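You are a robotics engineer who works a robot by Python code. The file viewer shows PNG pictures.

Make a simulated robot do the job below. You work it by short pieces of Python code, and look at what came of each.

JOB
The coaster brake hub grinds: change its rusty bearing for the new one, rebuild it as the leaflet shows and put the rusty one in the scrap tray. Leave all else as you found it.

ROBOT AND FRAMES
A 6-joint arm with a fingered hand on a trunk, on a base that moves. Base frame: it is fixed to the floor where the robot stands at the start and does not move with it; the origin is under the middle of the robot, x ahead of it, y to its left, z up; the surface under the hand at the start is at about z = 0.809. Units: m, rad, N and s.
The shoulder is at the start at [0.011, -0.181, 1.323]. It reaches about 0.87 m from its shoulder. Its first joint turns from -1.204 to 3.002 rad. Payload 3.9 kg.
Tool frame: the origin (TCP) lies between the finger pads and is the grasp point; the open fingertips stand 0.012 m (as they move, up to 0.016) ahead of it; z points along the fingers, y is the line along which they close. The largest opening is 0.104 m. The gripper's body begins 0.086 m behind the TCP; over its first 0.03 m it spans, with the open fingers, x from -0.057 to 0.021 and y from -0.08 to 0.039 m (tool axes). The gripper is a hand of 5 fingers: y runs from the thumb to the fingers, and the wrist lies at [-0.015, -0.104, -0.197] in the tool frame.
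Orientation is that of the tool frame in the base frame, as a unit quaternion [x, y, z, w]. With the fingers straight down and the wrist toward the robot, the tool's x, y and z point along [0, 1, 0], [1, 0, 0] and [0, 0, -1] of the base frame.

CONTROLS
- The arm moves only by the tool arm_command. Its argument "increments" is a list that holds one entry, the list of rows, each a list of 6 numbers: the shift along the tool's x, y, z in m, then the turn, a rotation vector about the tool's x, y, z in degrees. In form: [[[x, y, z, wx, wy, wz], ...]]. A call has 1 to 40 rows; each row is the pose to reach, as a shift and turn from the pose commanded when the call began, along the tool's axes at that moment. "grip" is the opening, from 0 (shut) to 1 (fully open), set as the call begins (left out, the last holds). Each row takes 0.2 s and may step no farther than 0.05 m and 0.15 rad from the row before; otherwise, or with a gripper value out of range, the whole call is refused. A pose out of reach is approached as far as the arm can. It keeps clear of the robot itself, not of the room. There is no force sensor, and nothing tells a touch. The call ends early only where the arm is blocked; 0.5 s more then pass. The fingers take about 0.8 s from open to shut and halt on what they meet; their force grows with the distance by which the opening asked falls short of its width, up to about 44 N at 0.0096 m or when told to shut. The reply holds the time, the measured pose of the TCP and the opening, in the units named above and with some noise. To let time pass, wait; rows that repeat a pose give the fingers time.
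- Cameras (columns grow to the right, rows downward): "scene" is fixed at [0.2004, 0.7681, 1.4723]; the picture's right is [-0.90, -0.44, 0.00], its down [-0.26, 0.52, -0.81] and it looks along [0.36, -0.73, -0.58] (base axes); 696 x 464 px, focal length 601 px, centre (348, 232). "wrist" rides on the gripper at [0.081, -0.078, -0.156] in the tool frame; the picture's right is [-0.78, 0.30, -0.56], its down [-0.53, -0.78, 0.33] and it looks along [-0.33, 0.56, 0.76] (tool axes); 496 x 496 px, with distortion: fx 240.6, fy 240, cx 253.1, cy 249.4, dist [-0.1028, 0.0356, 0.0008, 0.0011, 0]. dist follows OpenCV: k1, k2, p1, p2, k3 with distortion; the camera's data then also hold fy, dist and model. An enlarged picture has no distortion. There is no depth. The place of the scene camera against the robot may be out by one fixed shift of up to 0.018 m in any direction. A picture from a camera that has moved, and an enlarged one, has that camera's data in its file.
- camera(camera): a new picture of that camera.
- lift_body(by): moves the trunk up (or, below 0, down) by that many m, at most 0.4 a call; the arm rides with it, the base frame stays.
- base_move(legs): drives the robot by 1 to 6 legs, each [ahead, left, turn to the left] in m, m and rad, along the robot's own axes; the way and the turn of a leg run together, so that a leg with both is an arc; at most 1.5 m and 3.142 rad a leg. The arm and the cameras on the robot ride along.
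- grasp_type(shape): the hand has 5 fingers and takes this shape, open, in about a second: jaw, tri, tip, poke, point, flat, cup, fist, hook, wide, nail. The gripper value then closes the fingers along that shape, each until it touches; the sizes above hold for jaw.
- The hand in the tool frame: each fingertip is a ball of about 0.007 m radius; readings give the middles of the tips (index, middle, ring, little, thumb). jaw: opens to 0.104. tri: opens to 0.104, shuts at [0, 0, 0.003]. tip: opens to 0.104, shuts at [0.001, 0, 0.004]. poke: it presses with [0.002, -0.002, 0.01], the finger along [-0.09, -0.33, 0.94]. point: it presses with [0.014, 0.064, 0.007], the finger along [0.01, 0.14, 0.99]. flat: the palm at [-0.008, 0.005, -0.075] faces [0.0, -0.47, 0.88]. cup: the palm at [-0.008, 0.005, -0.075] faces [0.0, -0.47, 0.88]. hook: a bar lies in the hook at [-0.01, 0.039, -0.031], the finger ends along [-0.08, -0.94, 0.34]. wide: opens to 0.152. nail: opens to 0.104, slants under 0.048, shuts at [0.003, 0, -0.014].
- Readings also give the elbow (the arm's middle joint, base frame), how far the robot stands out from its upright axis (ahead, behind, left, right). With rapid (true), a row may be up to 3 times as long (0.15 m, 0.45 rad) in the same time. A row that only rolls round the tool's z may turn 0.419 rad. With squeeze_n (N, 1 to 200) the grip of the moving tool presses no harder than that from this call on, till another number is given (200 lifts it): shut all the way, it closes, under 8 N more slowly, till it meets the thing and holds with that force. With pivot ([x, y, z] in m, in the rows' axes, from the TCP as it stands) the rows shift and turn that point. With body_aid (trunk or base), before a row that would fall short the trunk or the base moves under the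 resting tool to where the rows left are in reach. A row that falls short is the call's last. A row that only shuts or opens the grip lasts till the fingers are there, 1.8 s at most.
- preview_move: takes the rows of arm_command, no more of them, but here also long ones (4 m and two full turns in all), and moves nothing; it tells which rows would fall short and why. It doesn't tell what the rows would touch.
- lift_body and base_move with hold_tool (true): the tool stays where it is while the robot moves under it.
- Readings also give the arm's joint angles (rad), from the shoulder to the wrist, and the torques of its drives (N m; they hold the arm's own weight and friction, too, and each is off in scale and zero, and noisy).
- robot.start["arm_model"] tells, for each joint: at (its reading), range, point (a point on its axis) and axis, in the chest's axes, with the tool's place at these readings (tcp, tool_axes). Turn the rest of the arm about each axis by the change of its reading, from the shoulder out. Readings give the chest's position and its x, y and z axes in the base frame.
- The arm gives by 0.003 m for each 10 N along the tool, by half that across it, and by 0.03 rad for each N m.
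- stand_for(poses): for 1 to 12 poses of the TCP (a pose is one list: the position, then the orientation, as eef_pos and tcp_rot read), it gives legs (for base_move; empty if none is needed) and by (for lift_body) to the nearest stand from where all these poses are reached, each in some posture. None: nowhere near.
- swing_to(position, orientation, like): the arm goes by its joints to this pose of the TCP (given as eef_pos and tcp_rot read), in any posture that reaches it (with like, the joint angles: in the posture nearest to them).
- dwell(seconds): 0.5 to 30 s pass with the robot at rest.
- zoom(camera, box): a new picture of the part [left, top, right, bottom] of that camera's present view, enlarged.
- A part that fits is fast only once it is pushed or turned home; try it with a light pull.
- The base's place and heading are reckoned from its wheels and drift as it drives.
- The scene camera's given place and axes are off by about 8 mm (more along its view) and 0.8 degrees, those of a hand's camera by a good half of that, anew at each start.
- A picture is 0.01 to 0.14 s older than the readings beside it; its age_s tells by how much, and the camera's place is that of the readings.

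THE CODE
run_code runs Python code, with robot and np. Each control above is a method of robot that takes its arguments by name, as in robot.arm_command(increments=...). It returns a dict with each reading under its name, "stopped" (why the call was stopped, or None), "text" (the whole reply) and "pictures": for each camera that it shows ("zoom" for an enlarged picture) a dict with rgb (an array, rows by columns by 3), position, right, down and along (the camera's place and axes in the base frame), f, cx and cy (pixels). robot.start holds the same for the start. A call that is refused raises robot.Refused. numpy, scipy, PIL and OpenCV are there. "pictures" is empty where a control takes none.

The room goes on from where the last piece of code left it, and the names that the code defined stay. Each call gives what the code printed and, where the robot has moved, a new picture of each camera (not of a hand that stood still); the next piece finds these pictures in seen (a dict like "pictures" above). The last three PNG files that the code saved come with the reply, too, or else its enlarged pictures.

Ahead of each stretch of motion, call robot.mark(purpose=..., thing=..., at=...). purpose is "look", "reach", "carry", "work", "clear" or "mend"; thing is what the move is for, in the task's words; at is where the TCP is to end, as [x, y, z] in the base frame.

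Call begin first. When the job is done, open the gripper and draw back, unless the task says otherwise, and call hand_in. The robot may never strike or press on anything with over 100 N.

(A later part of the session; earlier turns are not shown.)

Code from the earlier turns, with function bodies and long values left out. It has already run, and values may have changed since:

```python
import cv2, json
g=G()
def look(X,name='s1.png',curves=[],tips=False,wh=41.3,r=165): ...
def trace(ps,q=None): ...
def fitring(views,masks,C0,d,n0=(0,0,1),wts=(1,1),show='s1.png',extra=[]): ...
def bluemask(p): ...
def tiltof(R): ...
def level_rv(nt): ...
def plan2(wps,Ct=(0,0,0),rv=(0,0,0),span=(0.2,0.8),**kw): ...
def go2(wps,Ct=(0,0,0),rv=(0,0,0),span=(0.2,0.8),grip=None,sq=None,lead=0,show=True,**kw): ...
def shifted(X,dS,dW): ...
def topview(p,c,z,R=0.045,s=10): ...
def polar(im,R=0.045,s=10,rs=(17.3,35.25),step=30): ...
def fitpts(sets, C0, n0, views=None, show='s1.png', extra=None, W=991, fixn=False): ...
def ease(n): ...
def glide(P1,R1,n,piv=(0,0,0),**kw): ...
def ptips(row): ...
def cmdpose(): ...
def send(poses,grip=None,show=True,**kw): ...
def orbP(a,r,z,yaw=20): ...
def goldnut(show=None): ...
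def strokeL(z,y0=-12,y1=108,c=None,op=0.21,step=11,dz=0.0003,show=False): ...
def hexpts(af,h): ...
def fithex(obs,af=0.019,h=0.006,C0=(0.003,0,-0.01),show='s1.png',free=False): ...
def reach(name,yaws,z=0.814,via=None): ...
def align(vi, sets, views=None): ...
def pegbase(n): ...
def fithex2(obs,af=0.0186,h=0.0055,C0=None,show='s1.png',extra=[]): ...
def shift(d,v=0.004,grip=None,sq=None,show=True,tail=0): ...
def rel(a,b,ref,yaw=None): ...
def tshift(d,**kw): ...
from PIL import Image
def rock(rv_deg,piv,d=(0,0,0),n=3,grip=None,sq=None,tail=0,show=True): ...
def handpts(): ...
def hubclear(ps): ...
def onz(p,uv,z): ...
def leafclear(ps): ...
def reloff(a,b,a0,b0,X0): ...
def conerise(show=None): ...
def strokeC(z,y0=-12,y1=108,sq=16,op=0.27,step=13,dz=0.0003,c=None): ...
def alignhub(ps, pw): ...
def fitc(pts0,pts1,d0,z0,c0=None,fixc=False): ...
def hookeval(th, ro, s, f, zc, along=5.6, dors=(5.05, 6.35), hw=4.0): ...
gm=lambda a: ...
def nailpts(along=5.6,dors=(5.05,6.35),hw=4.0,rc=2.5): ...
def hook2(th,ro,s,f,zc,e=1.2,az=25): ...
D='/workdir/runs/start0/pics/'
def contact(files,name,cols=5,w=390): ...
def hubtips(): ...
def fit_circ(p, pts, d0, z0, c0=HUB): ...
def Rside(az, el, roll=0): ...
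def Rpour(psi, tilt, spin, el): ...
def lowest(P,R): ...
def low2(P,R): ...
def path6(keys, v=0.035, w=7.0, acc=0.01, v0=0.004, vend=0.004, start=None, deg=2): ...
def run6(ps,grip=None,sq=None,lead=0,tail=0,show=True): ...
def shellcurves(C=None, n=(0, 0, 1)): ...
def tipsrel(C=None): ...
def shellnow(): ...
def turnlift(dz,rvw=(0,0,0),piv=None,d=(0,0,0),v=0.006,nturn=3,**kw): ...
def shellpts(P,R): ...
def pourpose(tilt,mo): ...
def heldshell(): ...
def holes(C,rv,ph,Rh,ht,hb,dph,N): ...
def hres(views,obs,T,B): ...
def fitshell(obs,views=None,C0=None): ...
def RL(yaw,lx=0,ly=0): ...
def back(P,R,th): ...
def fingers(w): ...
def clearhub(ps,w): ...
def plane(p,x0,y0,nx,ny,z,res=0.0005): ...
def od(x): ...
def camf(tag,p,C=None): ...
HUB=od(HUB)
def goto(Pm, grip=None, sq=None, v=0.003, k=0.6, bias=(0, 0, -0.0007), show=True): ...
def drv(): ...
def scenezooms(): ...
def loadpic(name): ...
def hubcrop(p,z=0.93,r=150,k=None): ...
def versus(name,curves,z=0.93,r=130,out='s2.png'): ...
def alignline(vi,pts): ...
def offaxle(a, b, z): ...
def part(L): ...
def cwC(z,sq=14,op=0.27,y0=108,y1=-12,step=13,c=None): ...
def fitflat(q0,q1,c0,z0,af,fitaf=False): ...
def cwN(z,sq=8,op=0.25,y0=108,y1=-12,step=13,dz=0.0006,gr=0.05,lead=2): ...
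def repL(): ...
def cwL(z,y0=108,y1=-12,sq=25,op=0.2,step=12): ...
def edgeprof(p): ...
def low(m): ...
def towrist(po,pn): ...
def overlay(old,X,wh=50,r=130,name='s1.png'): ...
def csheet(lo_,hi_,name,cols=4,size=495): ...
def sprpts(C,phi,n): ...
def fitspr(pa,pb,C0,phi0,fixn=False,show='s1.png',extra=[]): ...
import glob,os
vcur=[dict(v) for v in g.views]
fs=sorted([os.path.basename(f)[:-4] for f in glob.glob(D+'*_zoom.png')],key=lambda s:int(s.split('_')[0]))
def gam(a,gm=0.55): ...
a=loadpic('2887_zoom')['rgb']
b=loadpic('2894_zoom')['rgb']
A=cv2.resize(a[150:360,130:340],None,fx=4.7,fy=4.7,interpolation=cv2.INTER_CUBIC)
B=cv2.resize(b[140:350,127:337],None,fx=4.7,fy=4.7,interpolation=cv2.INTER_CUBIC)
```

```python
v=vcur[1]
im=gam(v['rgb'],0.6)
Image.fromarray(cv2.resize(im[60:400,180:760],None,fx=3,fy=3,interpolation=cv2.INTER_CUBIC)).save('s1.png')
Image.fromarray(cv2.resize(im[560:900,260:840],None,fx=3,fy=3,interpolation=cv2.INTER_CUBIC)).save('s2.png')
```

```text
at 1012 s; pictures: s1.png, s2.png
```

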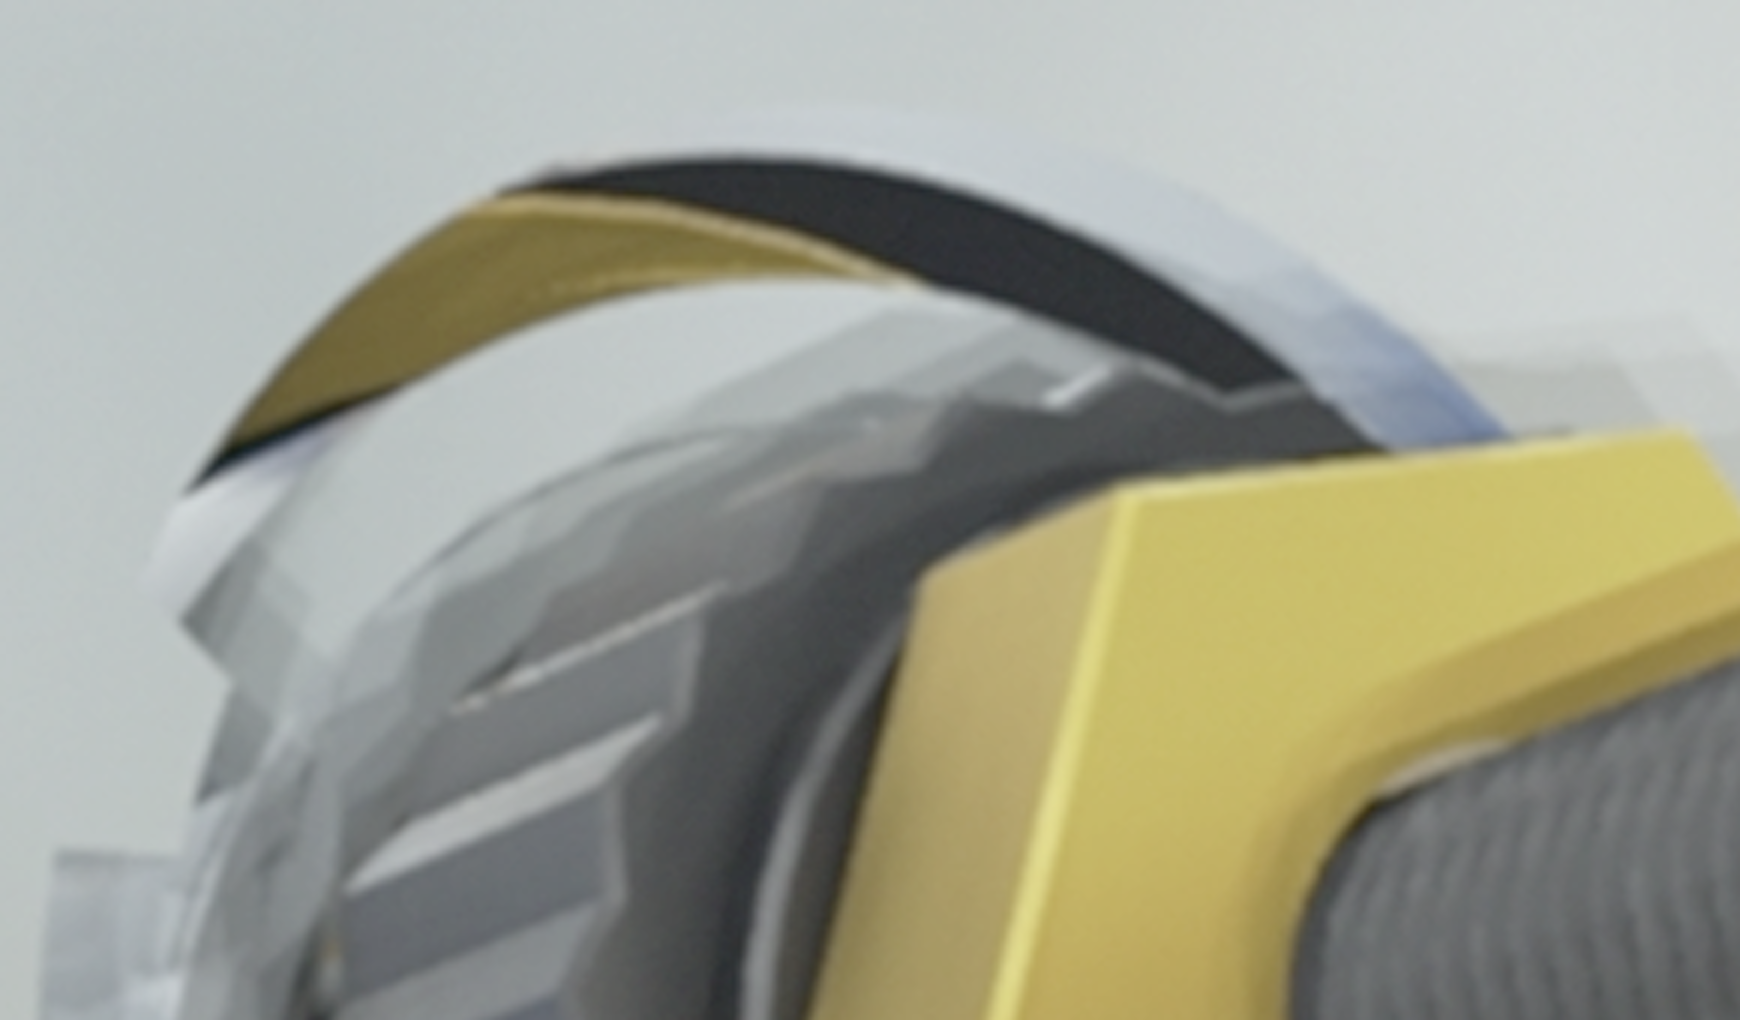

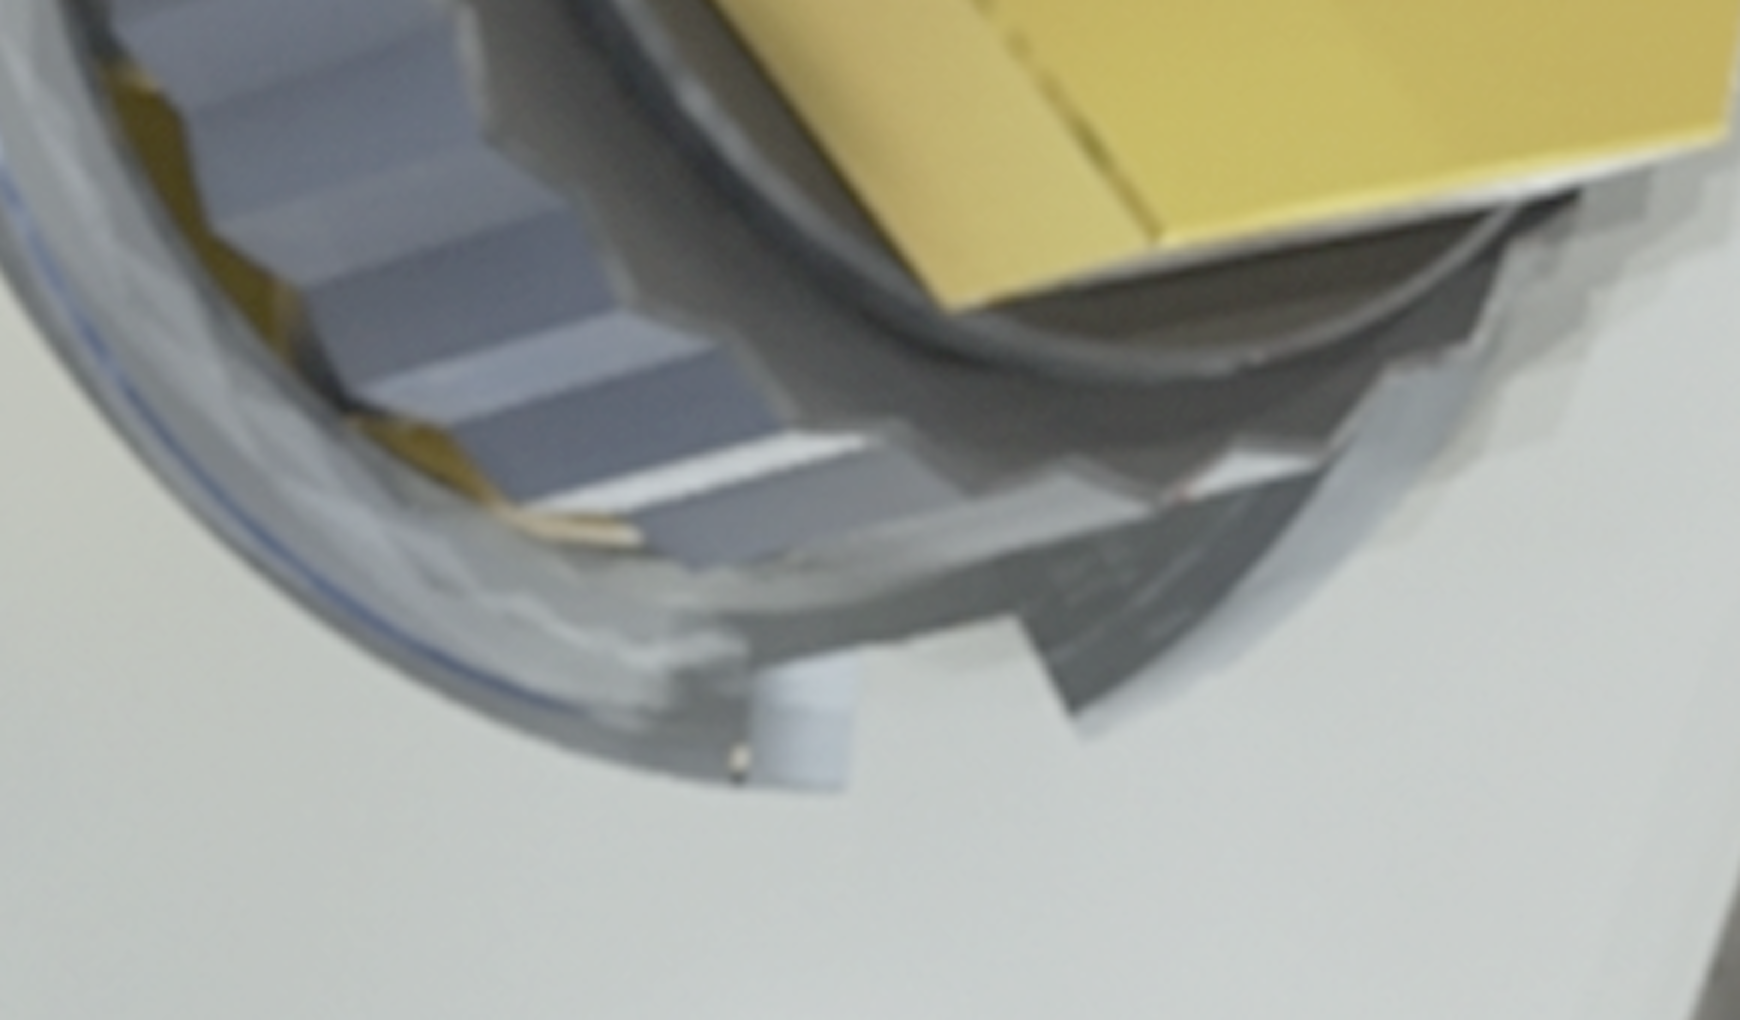

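```python
shift([0.0003,-0.0009,0],v=0.0005)
def lk(X=np.r_[HUB,0.936],wh=30,r=85,gm=0.7):
    look(X,'s1.png',wh=wh,r=r)
    Image.fromarray(gam(np.array(Image.open('s1.png').convert('RGB')),gm)).save('s1.png')
lk()
```

```text
t 1012.6  pos [0.5106 0.0151 0.9414] yaw 44.4 err [-3.1 -1.7 -0. ] [0.2  0.05 0.21] w 0.0642 tq [6.61, 7.75, 7.26, -0.18, 1.08, -0.01] tips [[9.1, 38.6, 4.1], [-9.3, 39.5, 4.2], [-0.1, -39.1, 2.6]]
at 1013 s; pictures: scene, wrist, s1.png
```

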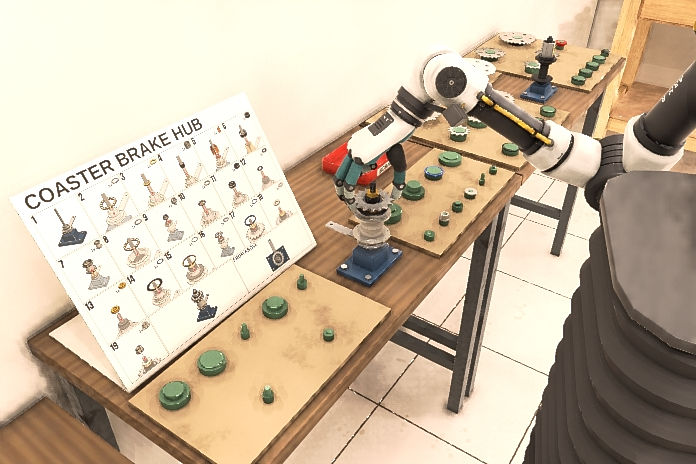

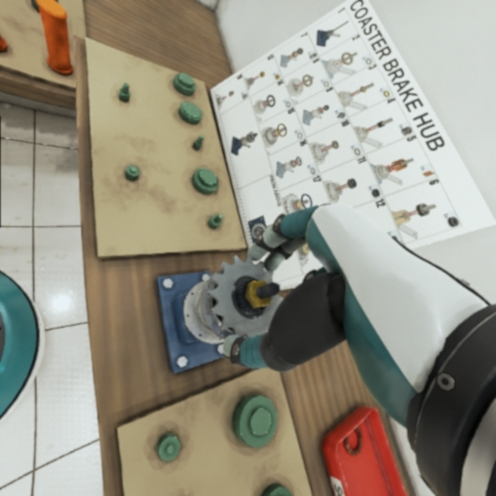

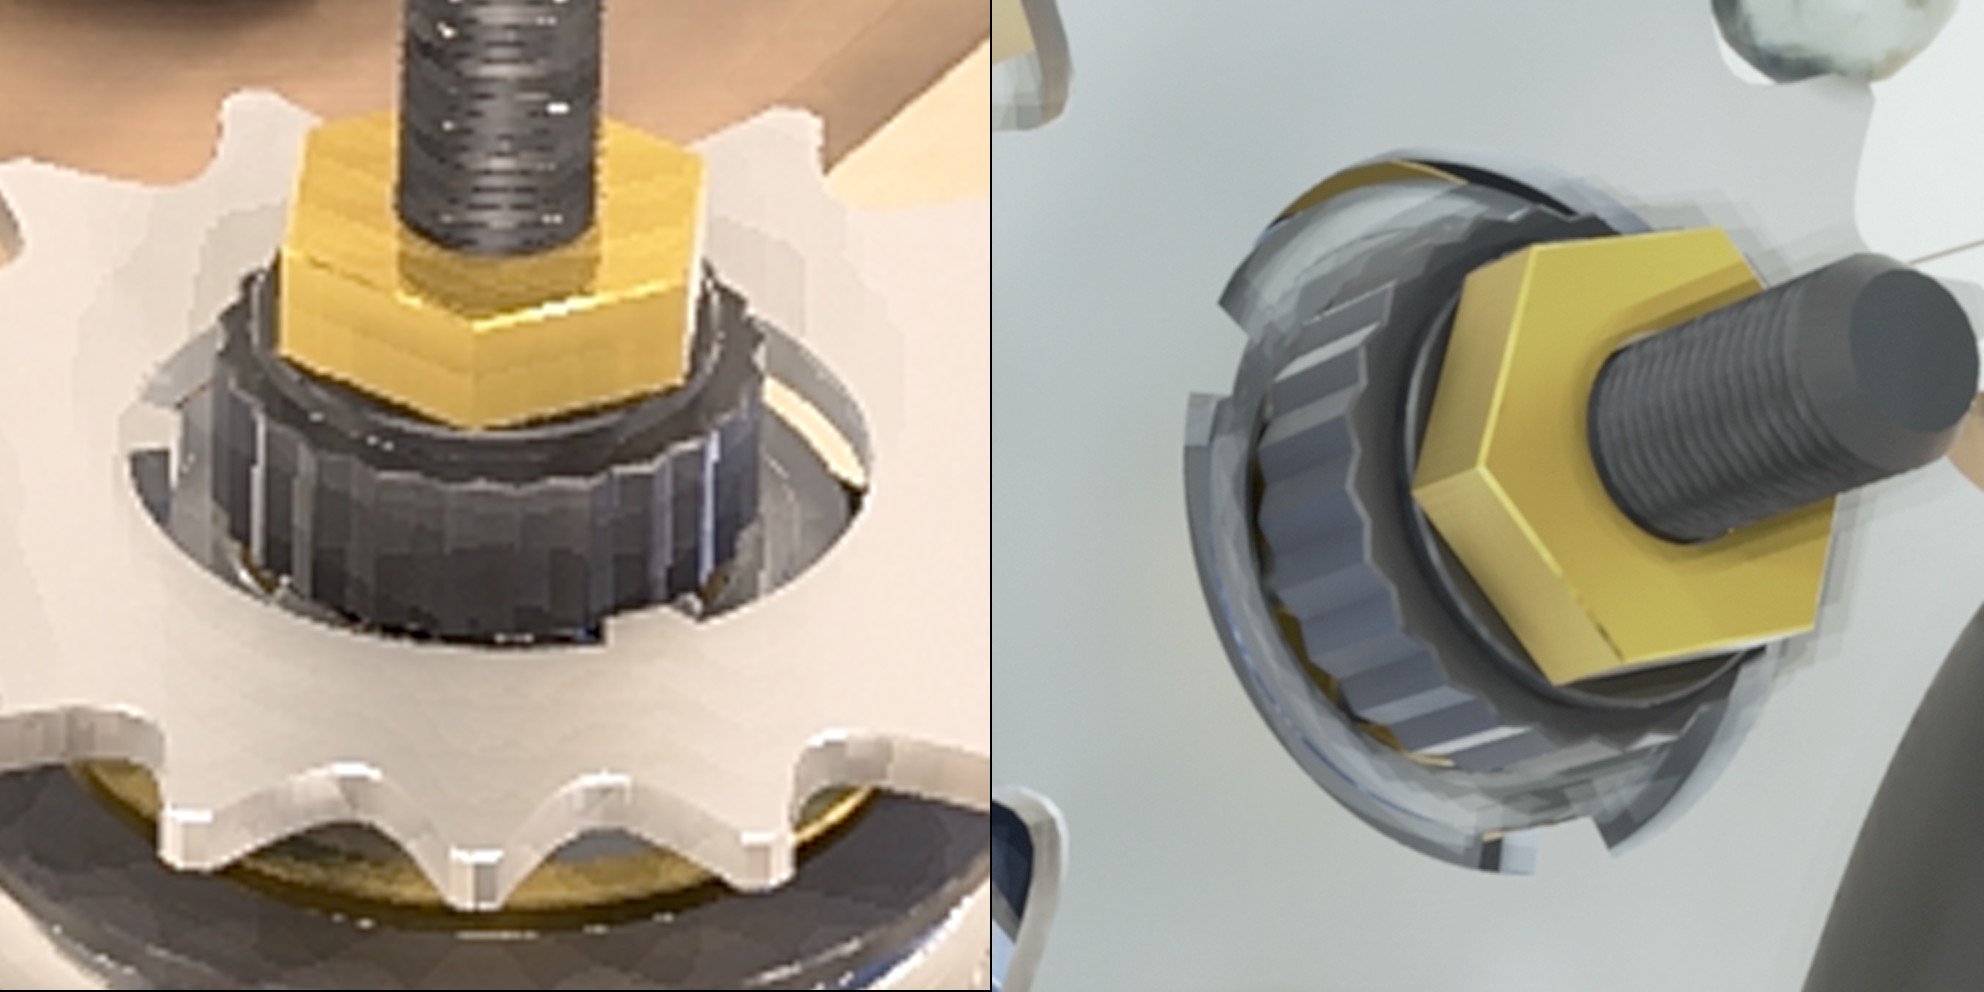

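```python
v=g.views[1]
im=gam(v['rgb'],0.6)
Image.fromarray(cv2.resize(im[110:450,180:760],None,fx=3,fy=3,interpolation=cv2.INTER_CUBIC)).save('s1.png')
Image.fromarray(cv2.resize(im[610:950,260:840],None,fx=3,fy=3,interpolation=cv2.INTER_CUBIC)).save('s2.png')
a=vcur[0]['rgb'];b=g.views[0]['rgb']
Image.fromarray(gam(np.vstack([cv2.resize(x[280:700,60:940],None,fx=2,fy=2,interpolation=cv2.INTER_CUBIC) for x in (a,b)]),0.7)).save('s3.png')
```

```text
at 1013 s; pictures: s1.png, s2.png, s3.png
```

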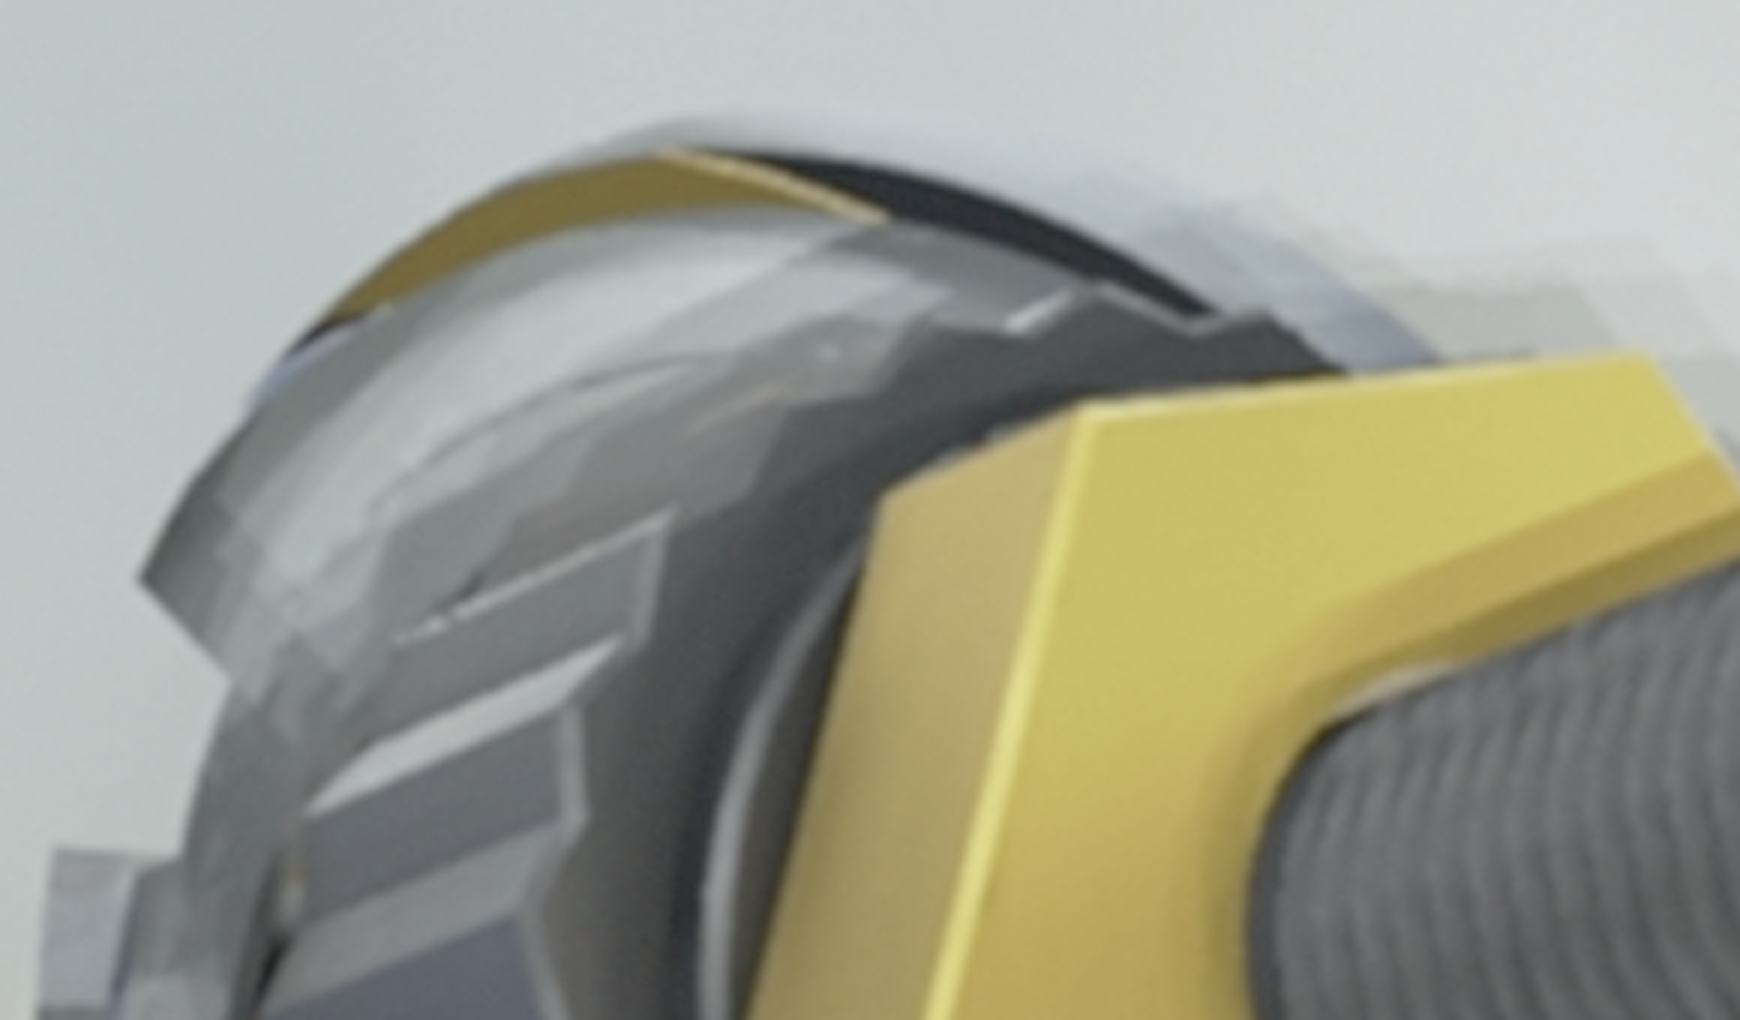

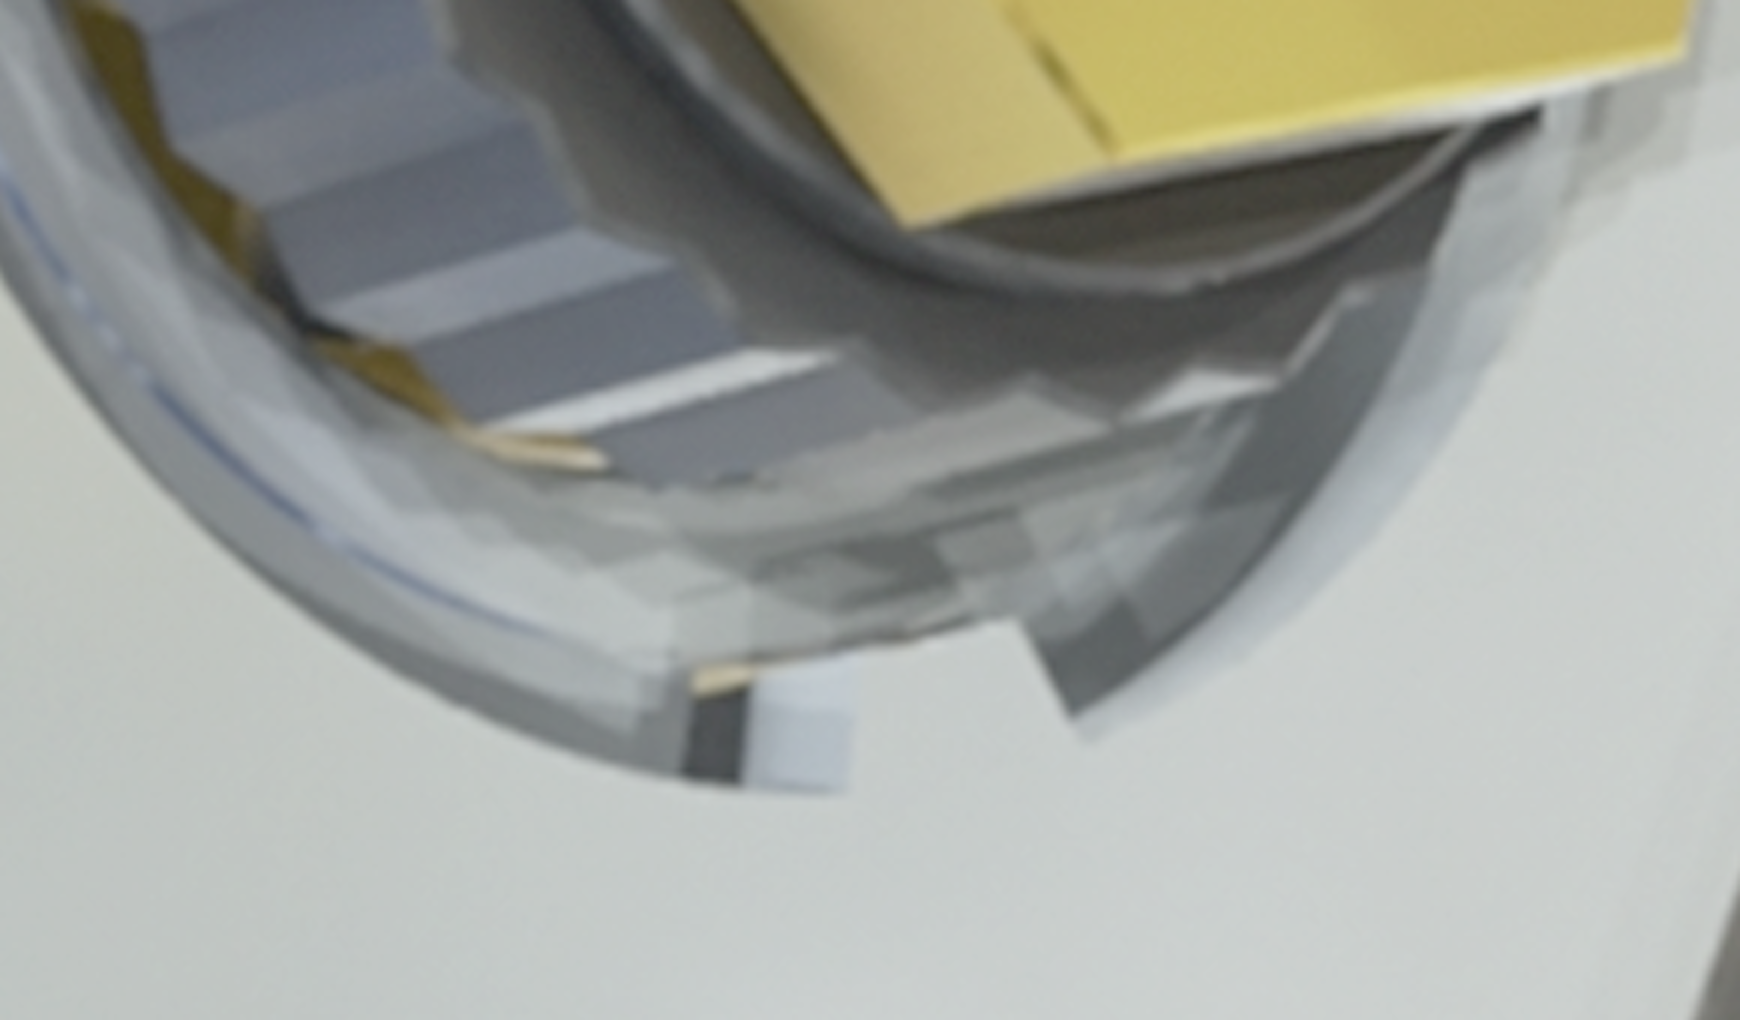

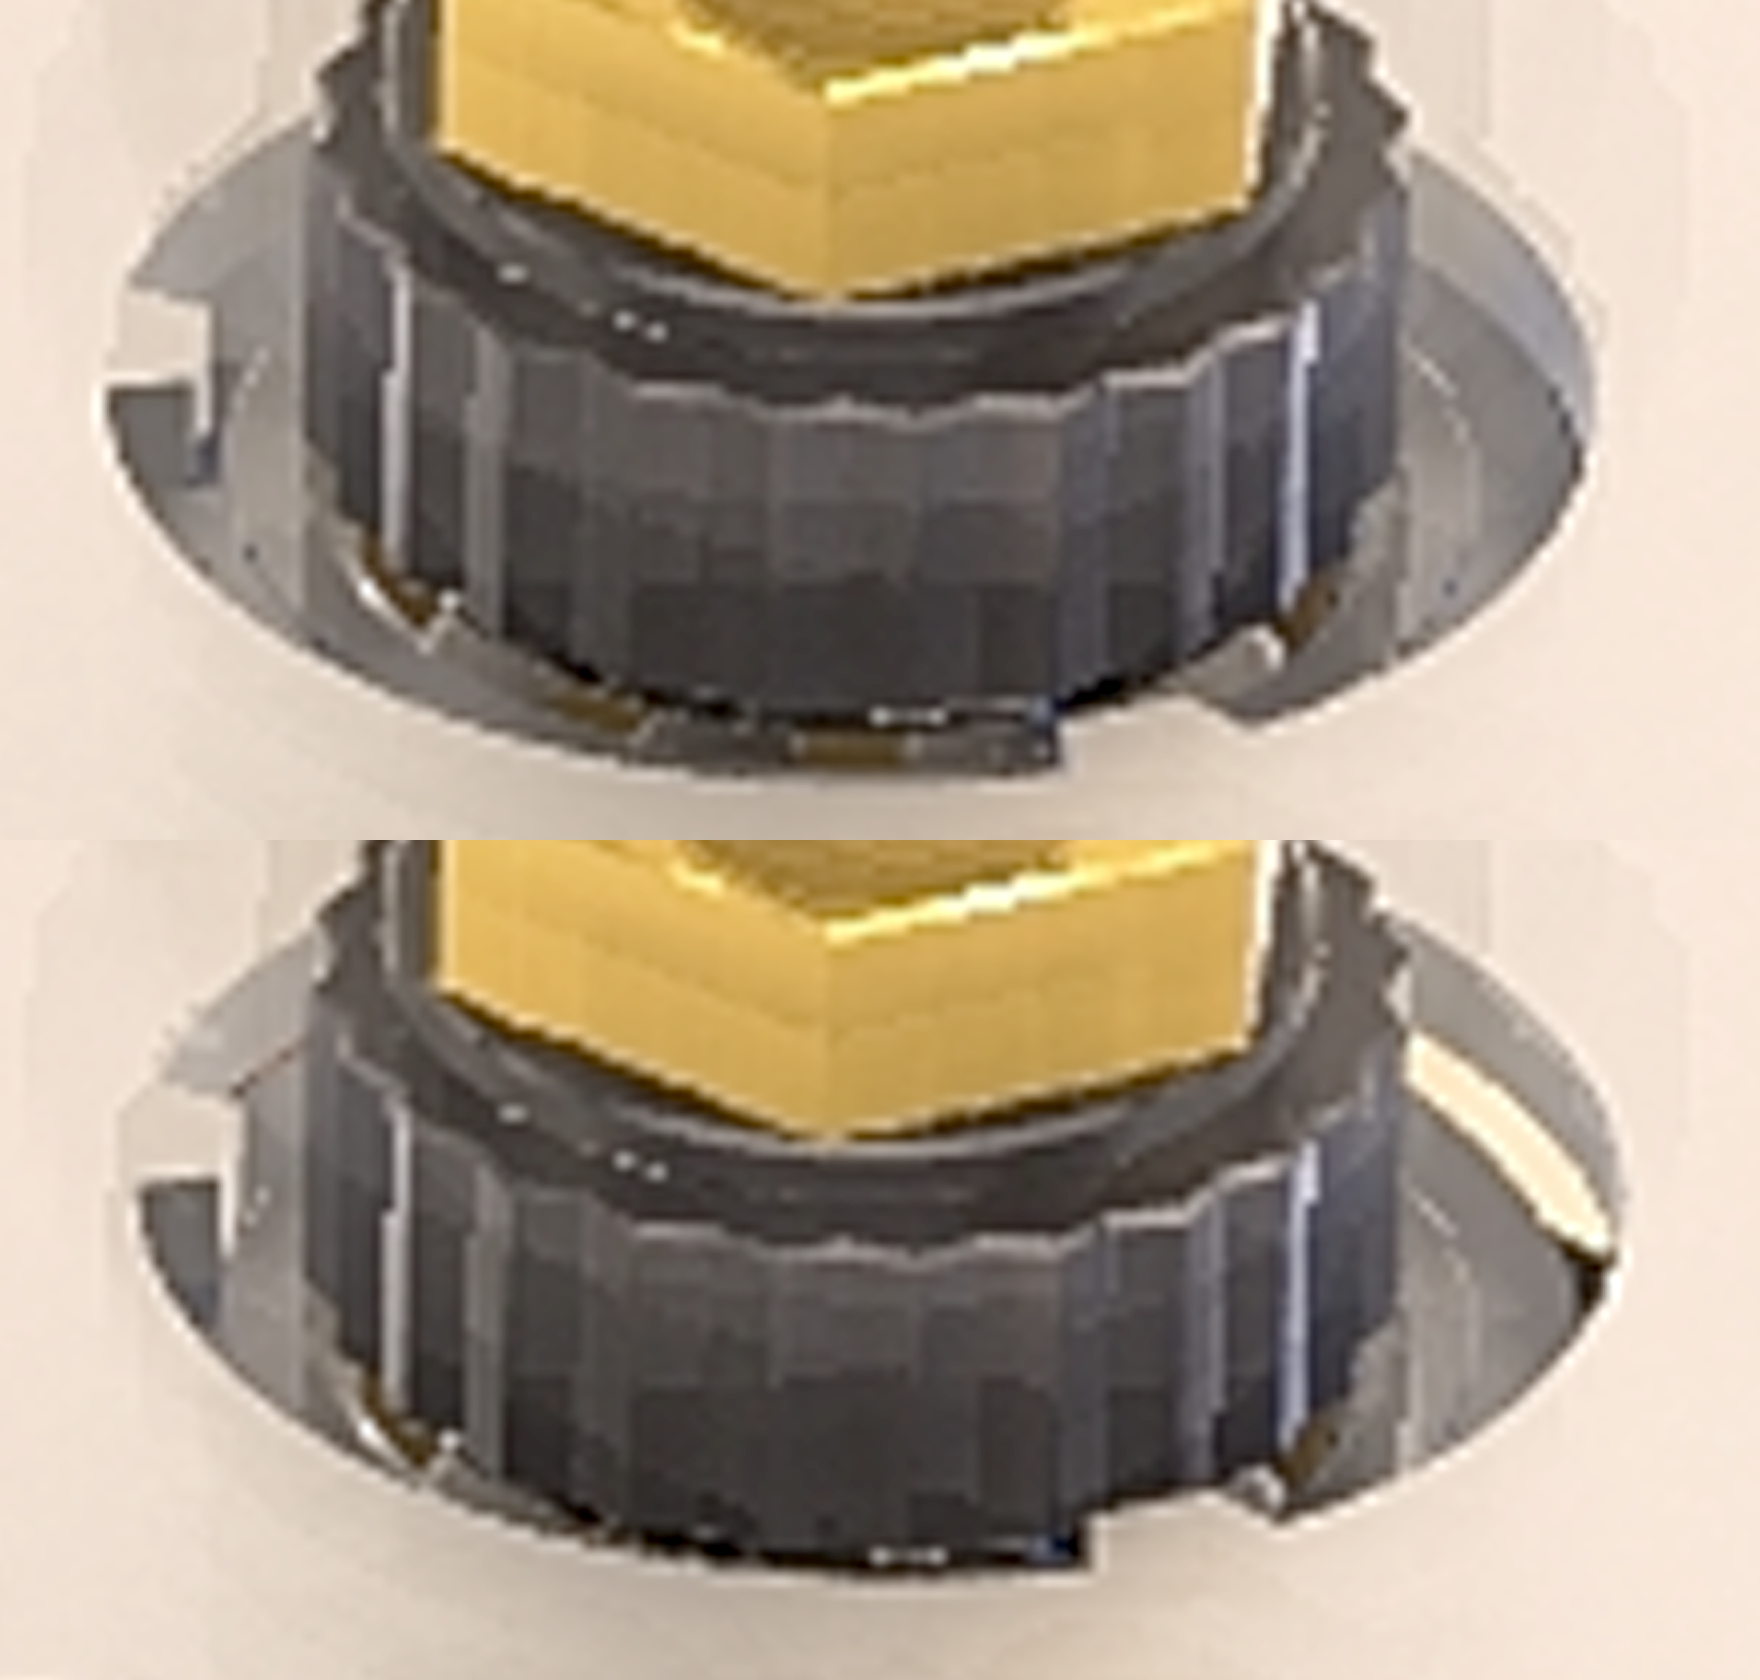

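```python
shift([0.0008,-0.0001,-0.0002],v=0.0004)
lk()
```

```text
t 1013.5  pos [0.5111 0.0148 0.941 ] yaw 44.4 err [-3.4 -1.9 -0.2] [0.21 0.05 0.22] w 0.0642 tq [6.86, 7.88, 7.11, -0.25, 1.01, -0.04] tips [[9.1, 38.6, 4.1], [-9.3, 39.5, 4.2], [-0.1, -39.1, 2.6]]
at 1014 s; pictures: scene, wrist, s1.png
```

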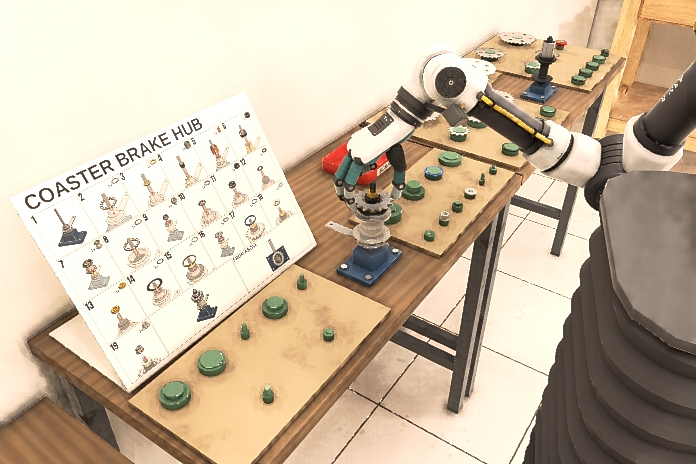

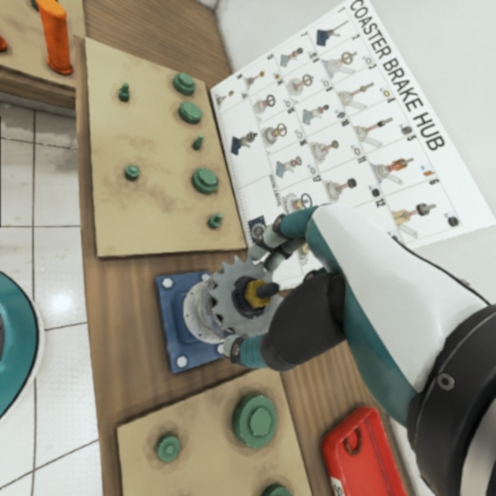

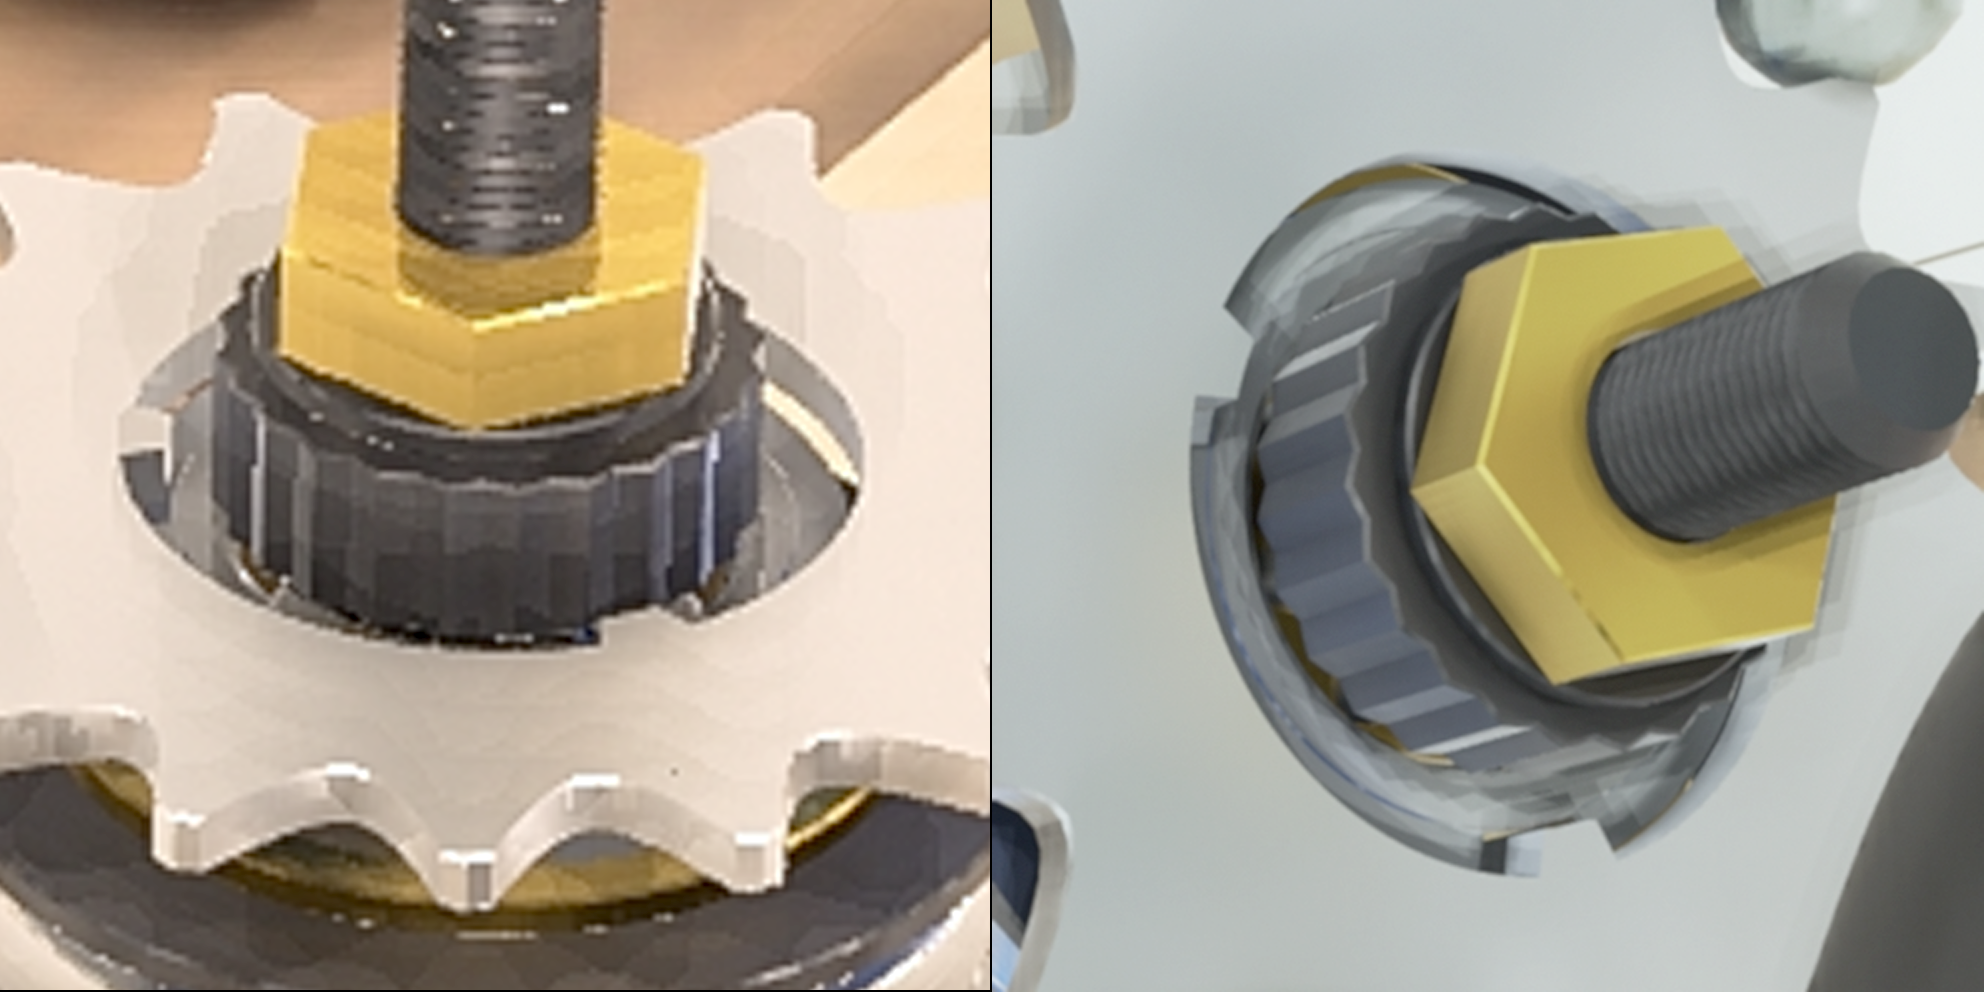

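```python
P0=g.P.copy()
ps=[(P0+np.array(d)*1e-3,g.R) for d in [(0.2,0,-0.3),(0.2,0,-1.0),(0.1,0,-1.8),(0,0,-2.5),(0,0,-3.0)]]
send(ps)
lk(np.r_[HUB,0.935],wh=45,r=130)
```

```text
t 1014.9  pos [0.5129 0.0142 0.9388] yaw 44.5 err [-1.6 -2.5  0.6] [0.25 0.04 0.27] w 0.0642 tq [7.03, 6.57, 6.79, -0.4, 1.1, -0.1] tips [[9.1, 38.6, 4.1], [-9.3, 39.5, 4.2], [0.4, -39.7, 2.9]]
at 1015 s; pictures: scene, wrist, s1.png
```

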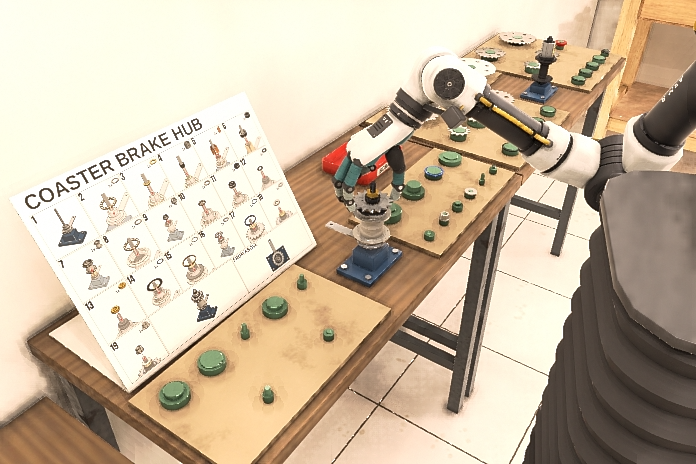

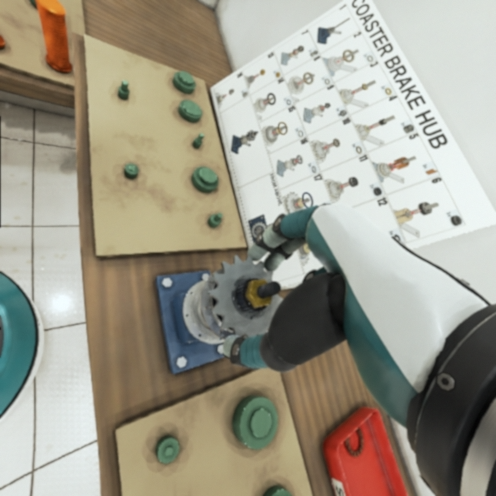

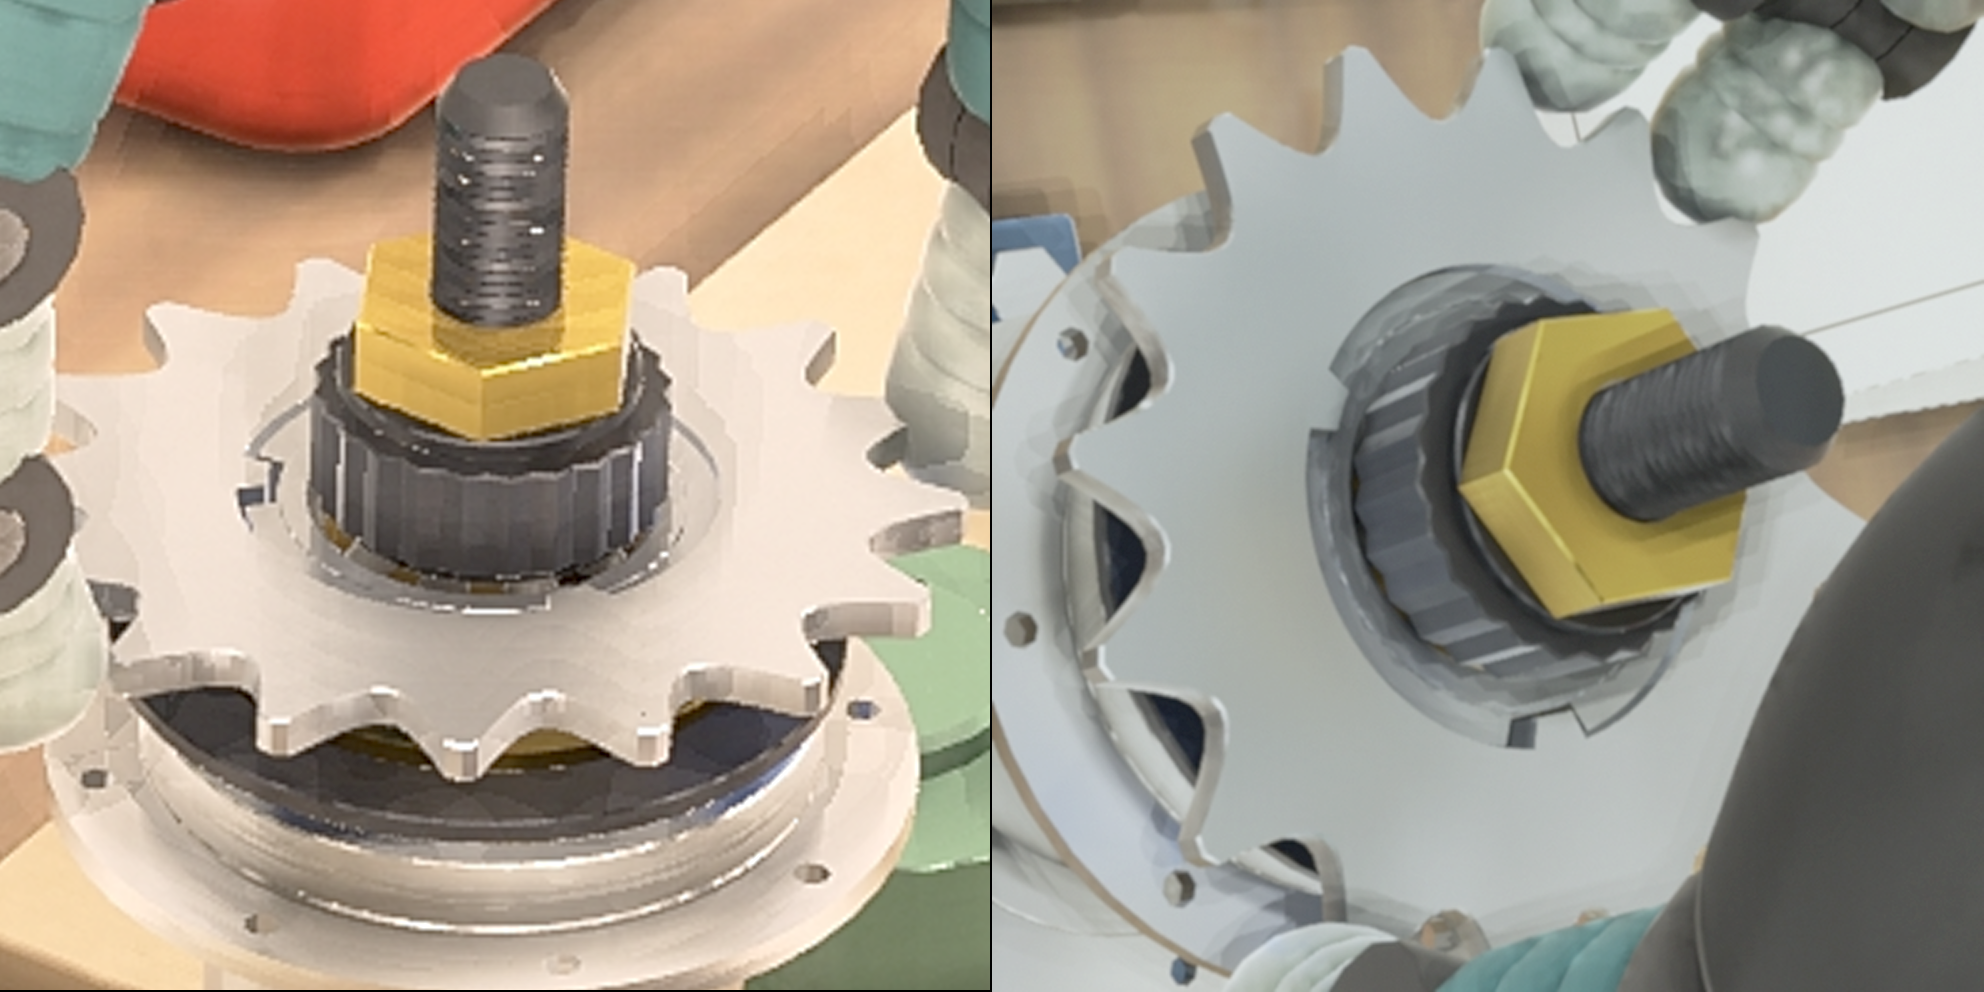

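```python
shift([-0.0003,0.0002,-0.0062],v=0.0014)
lk(np.r_[HUB,0.932],wh=55,r=160,gm=0.8)
```

```text
t 1016.0  pos [0.5119 0.0165 0.9315] yaw 44.5 err [-2.3 -0.3 -0.5] [0.11 0.08 0.33] w 0.0644 tq [6.71, 6.45, 7.32, -0.4, 0.85, -0.05] tips [[9.1, 38.6, 4.1], [-8.2, 39.6, 4.2], [-1.0, -39.1, 3.1]]
at 1016 s; pictures: scene, wrist, s1.png
```

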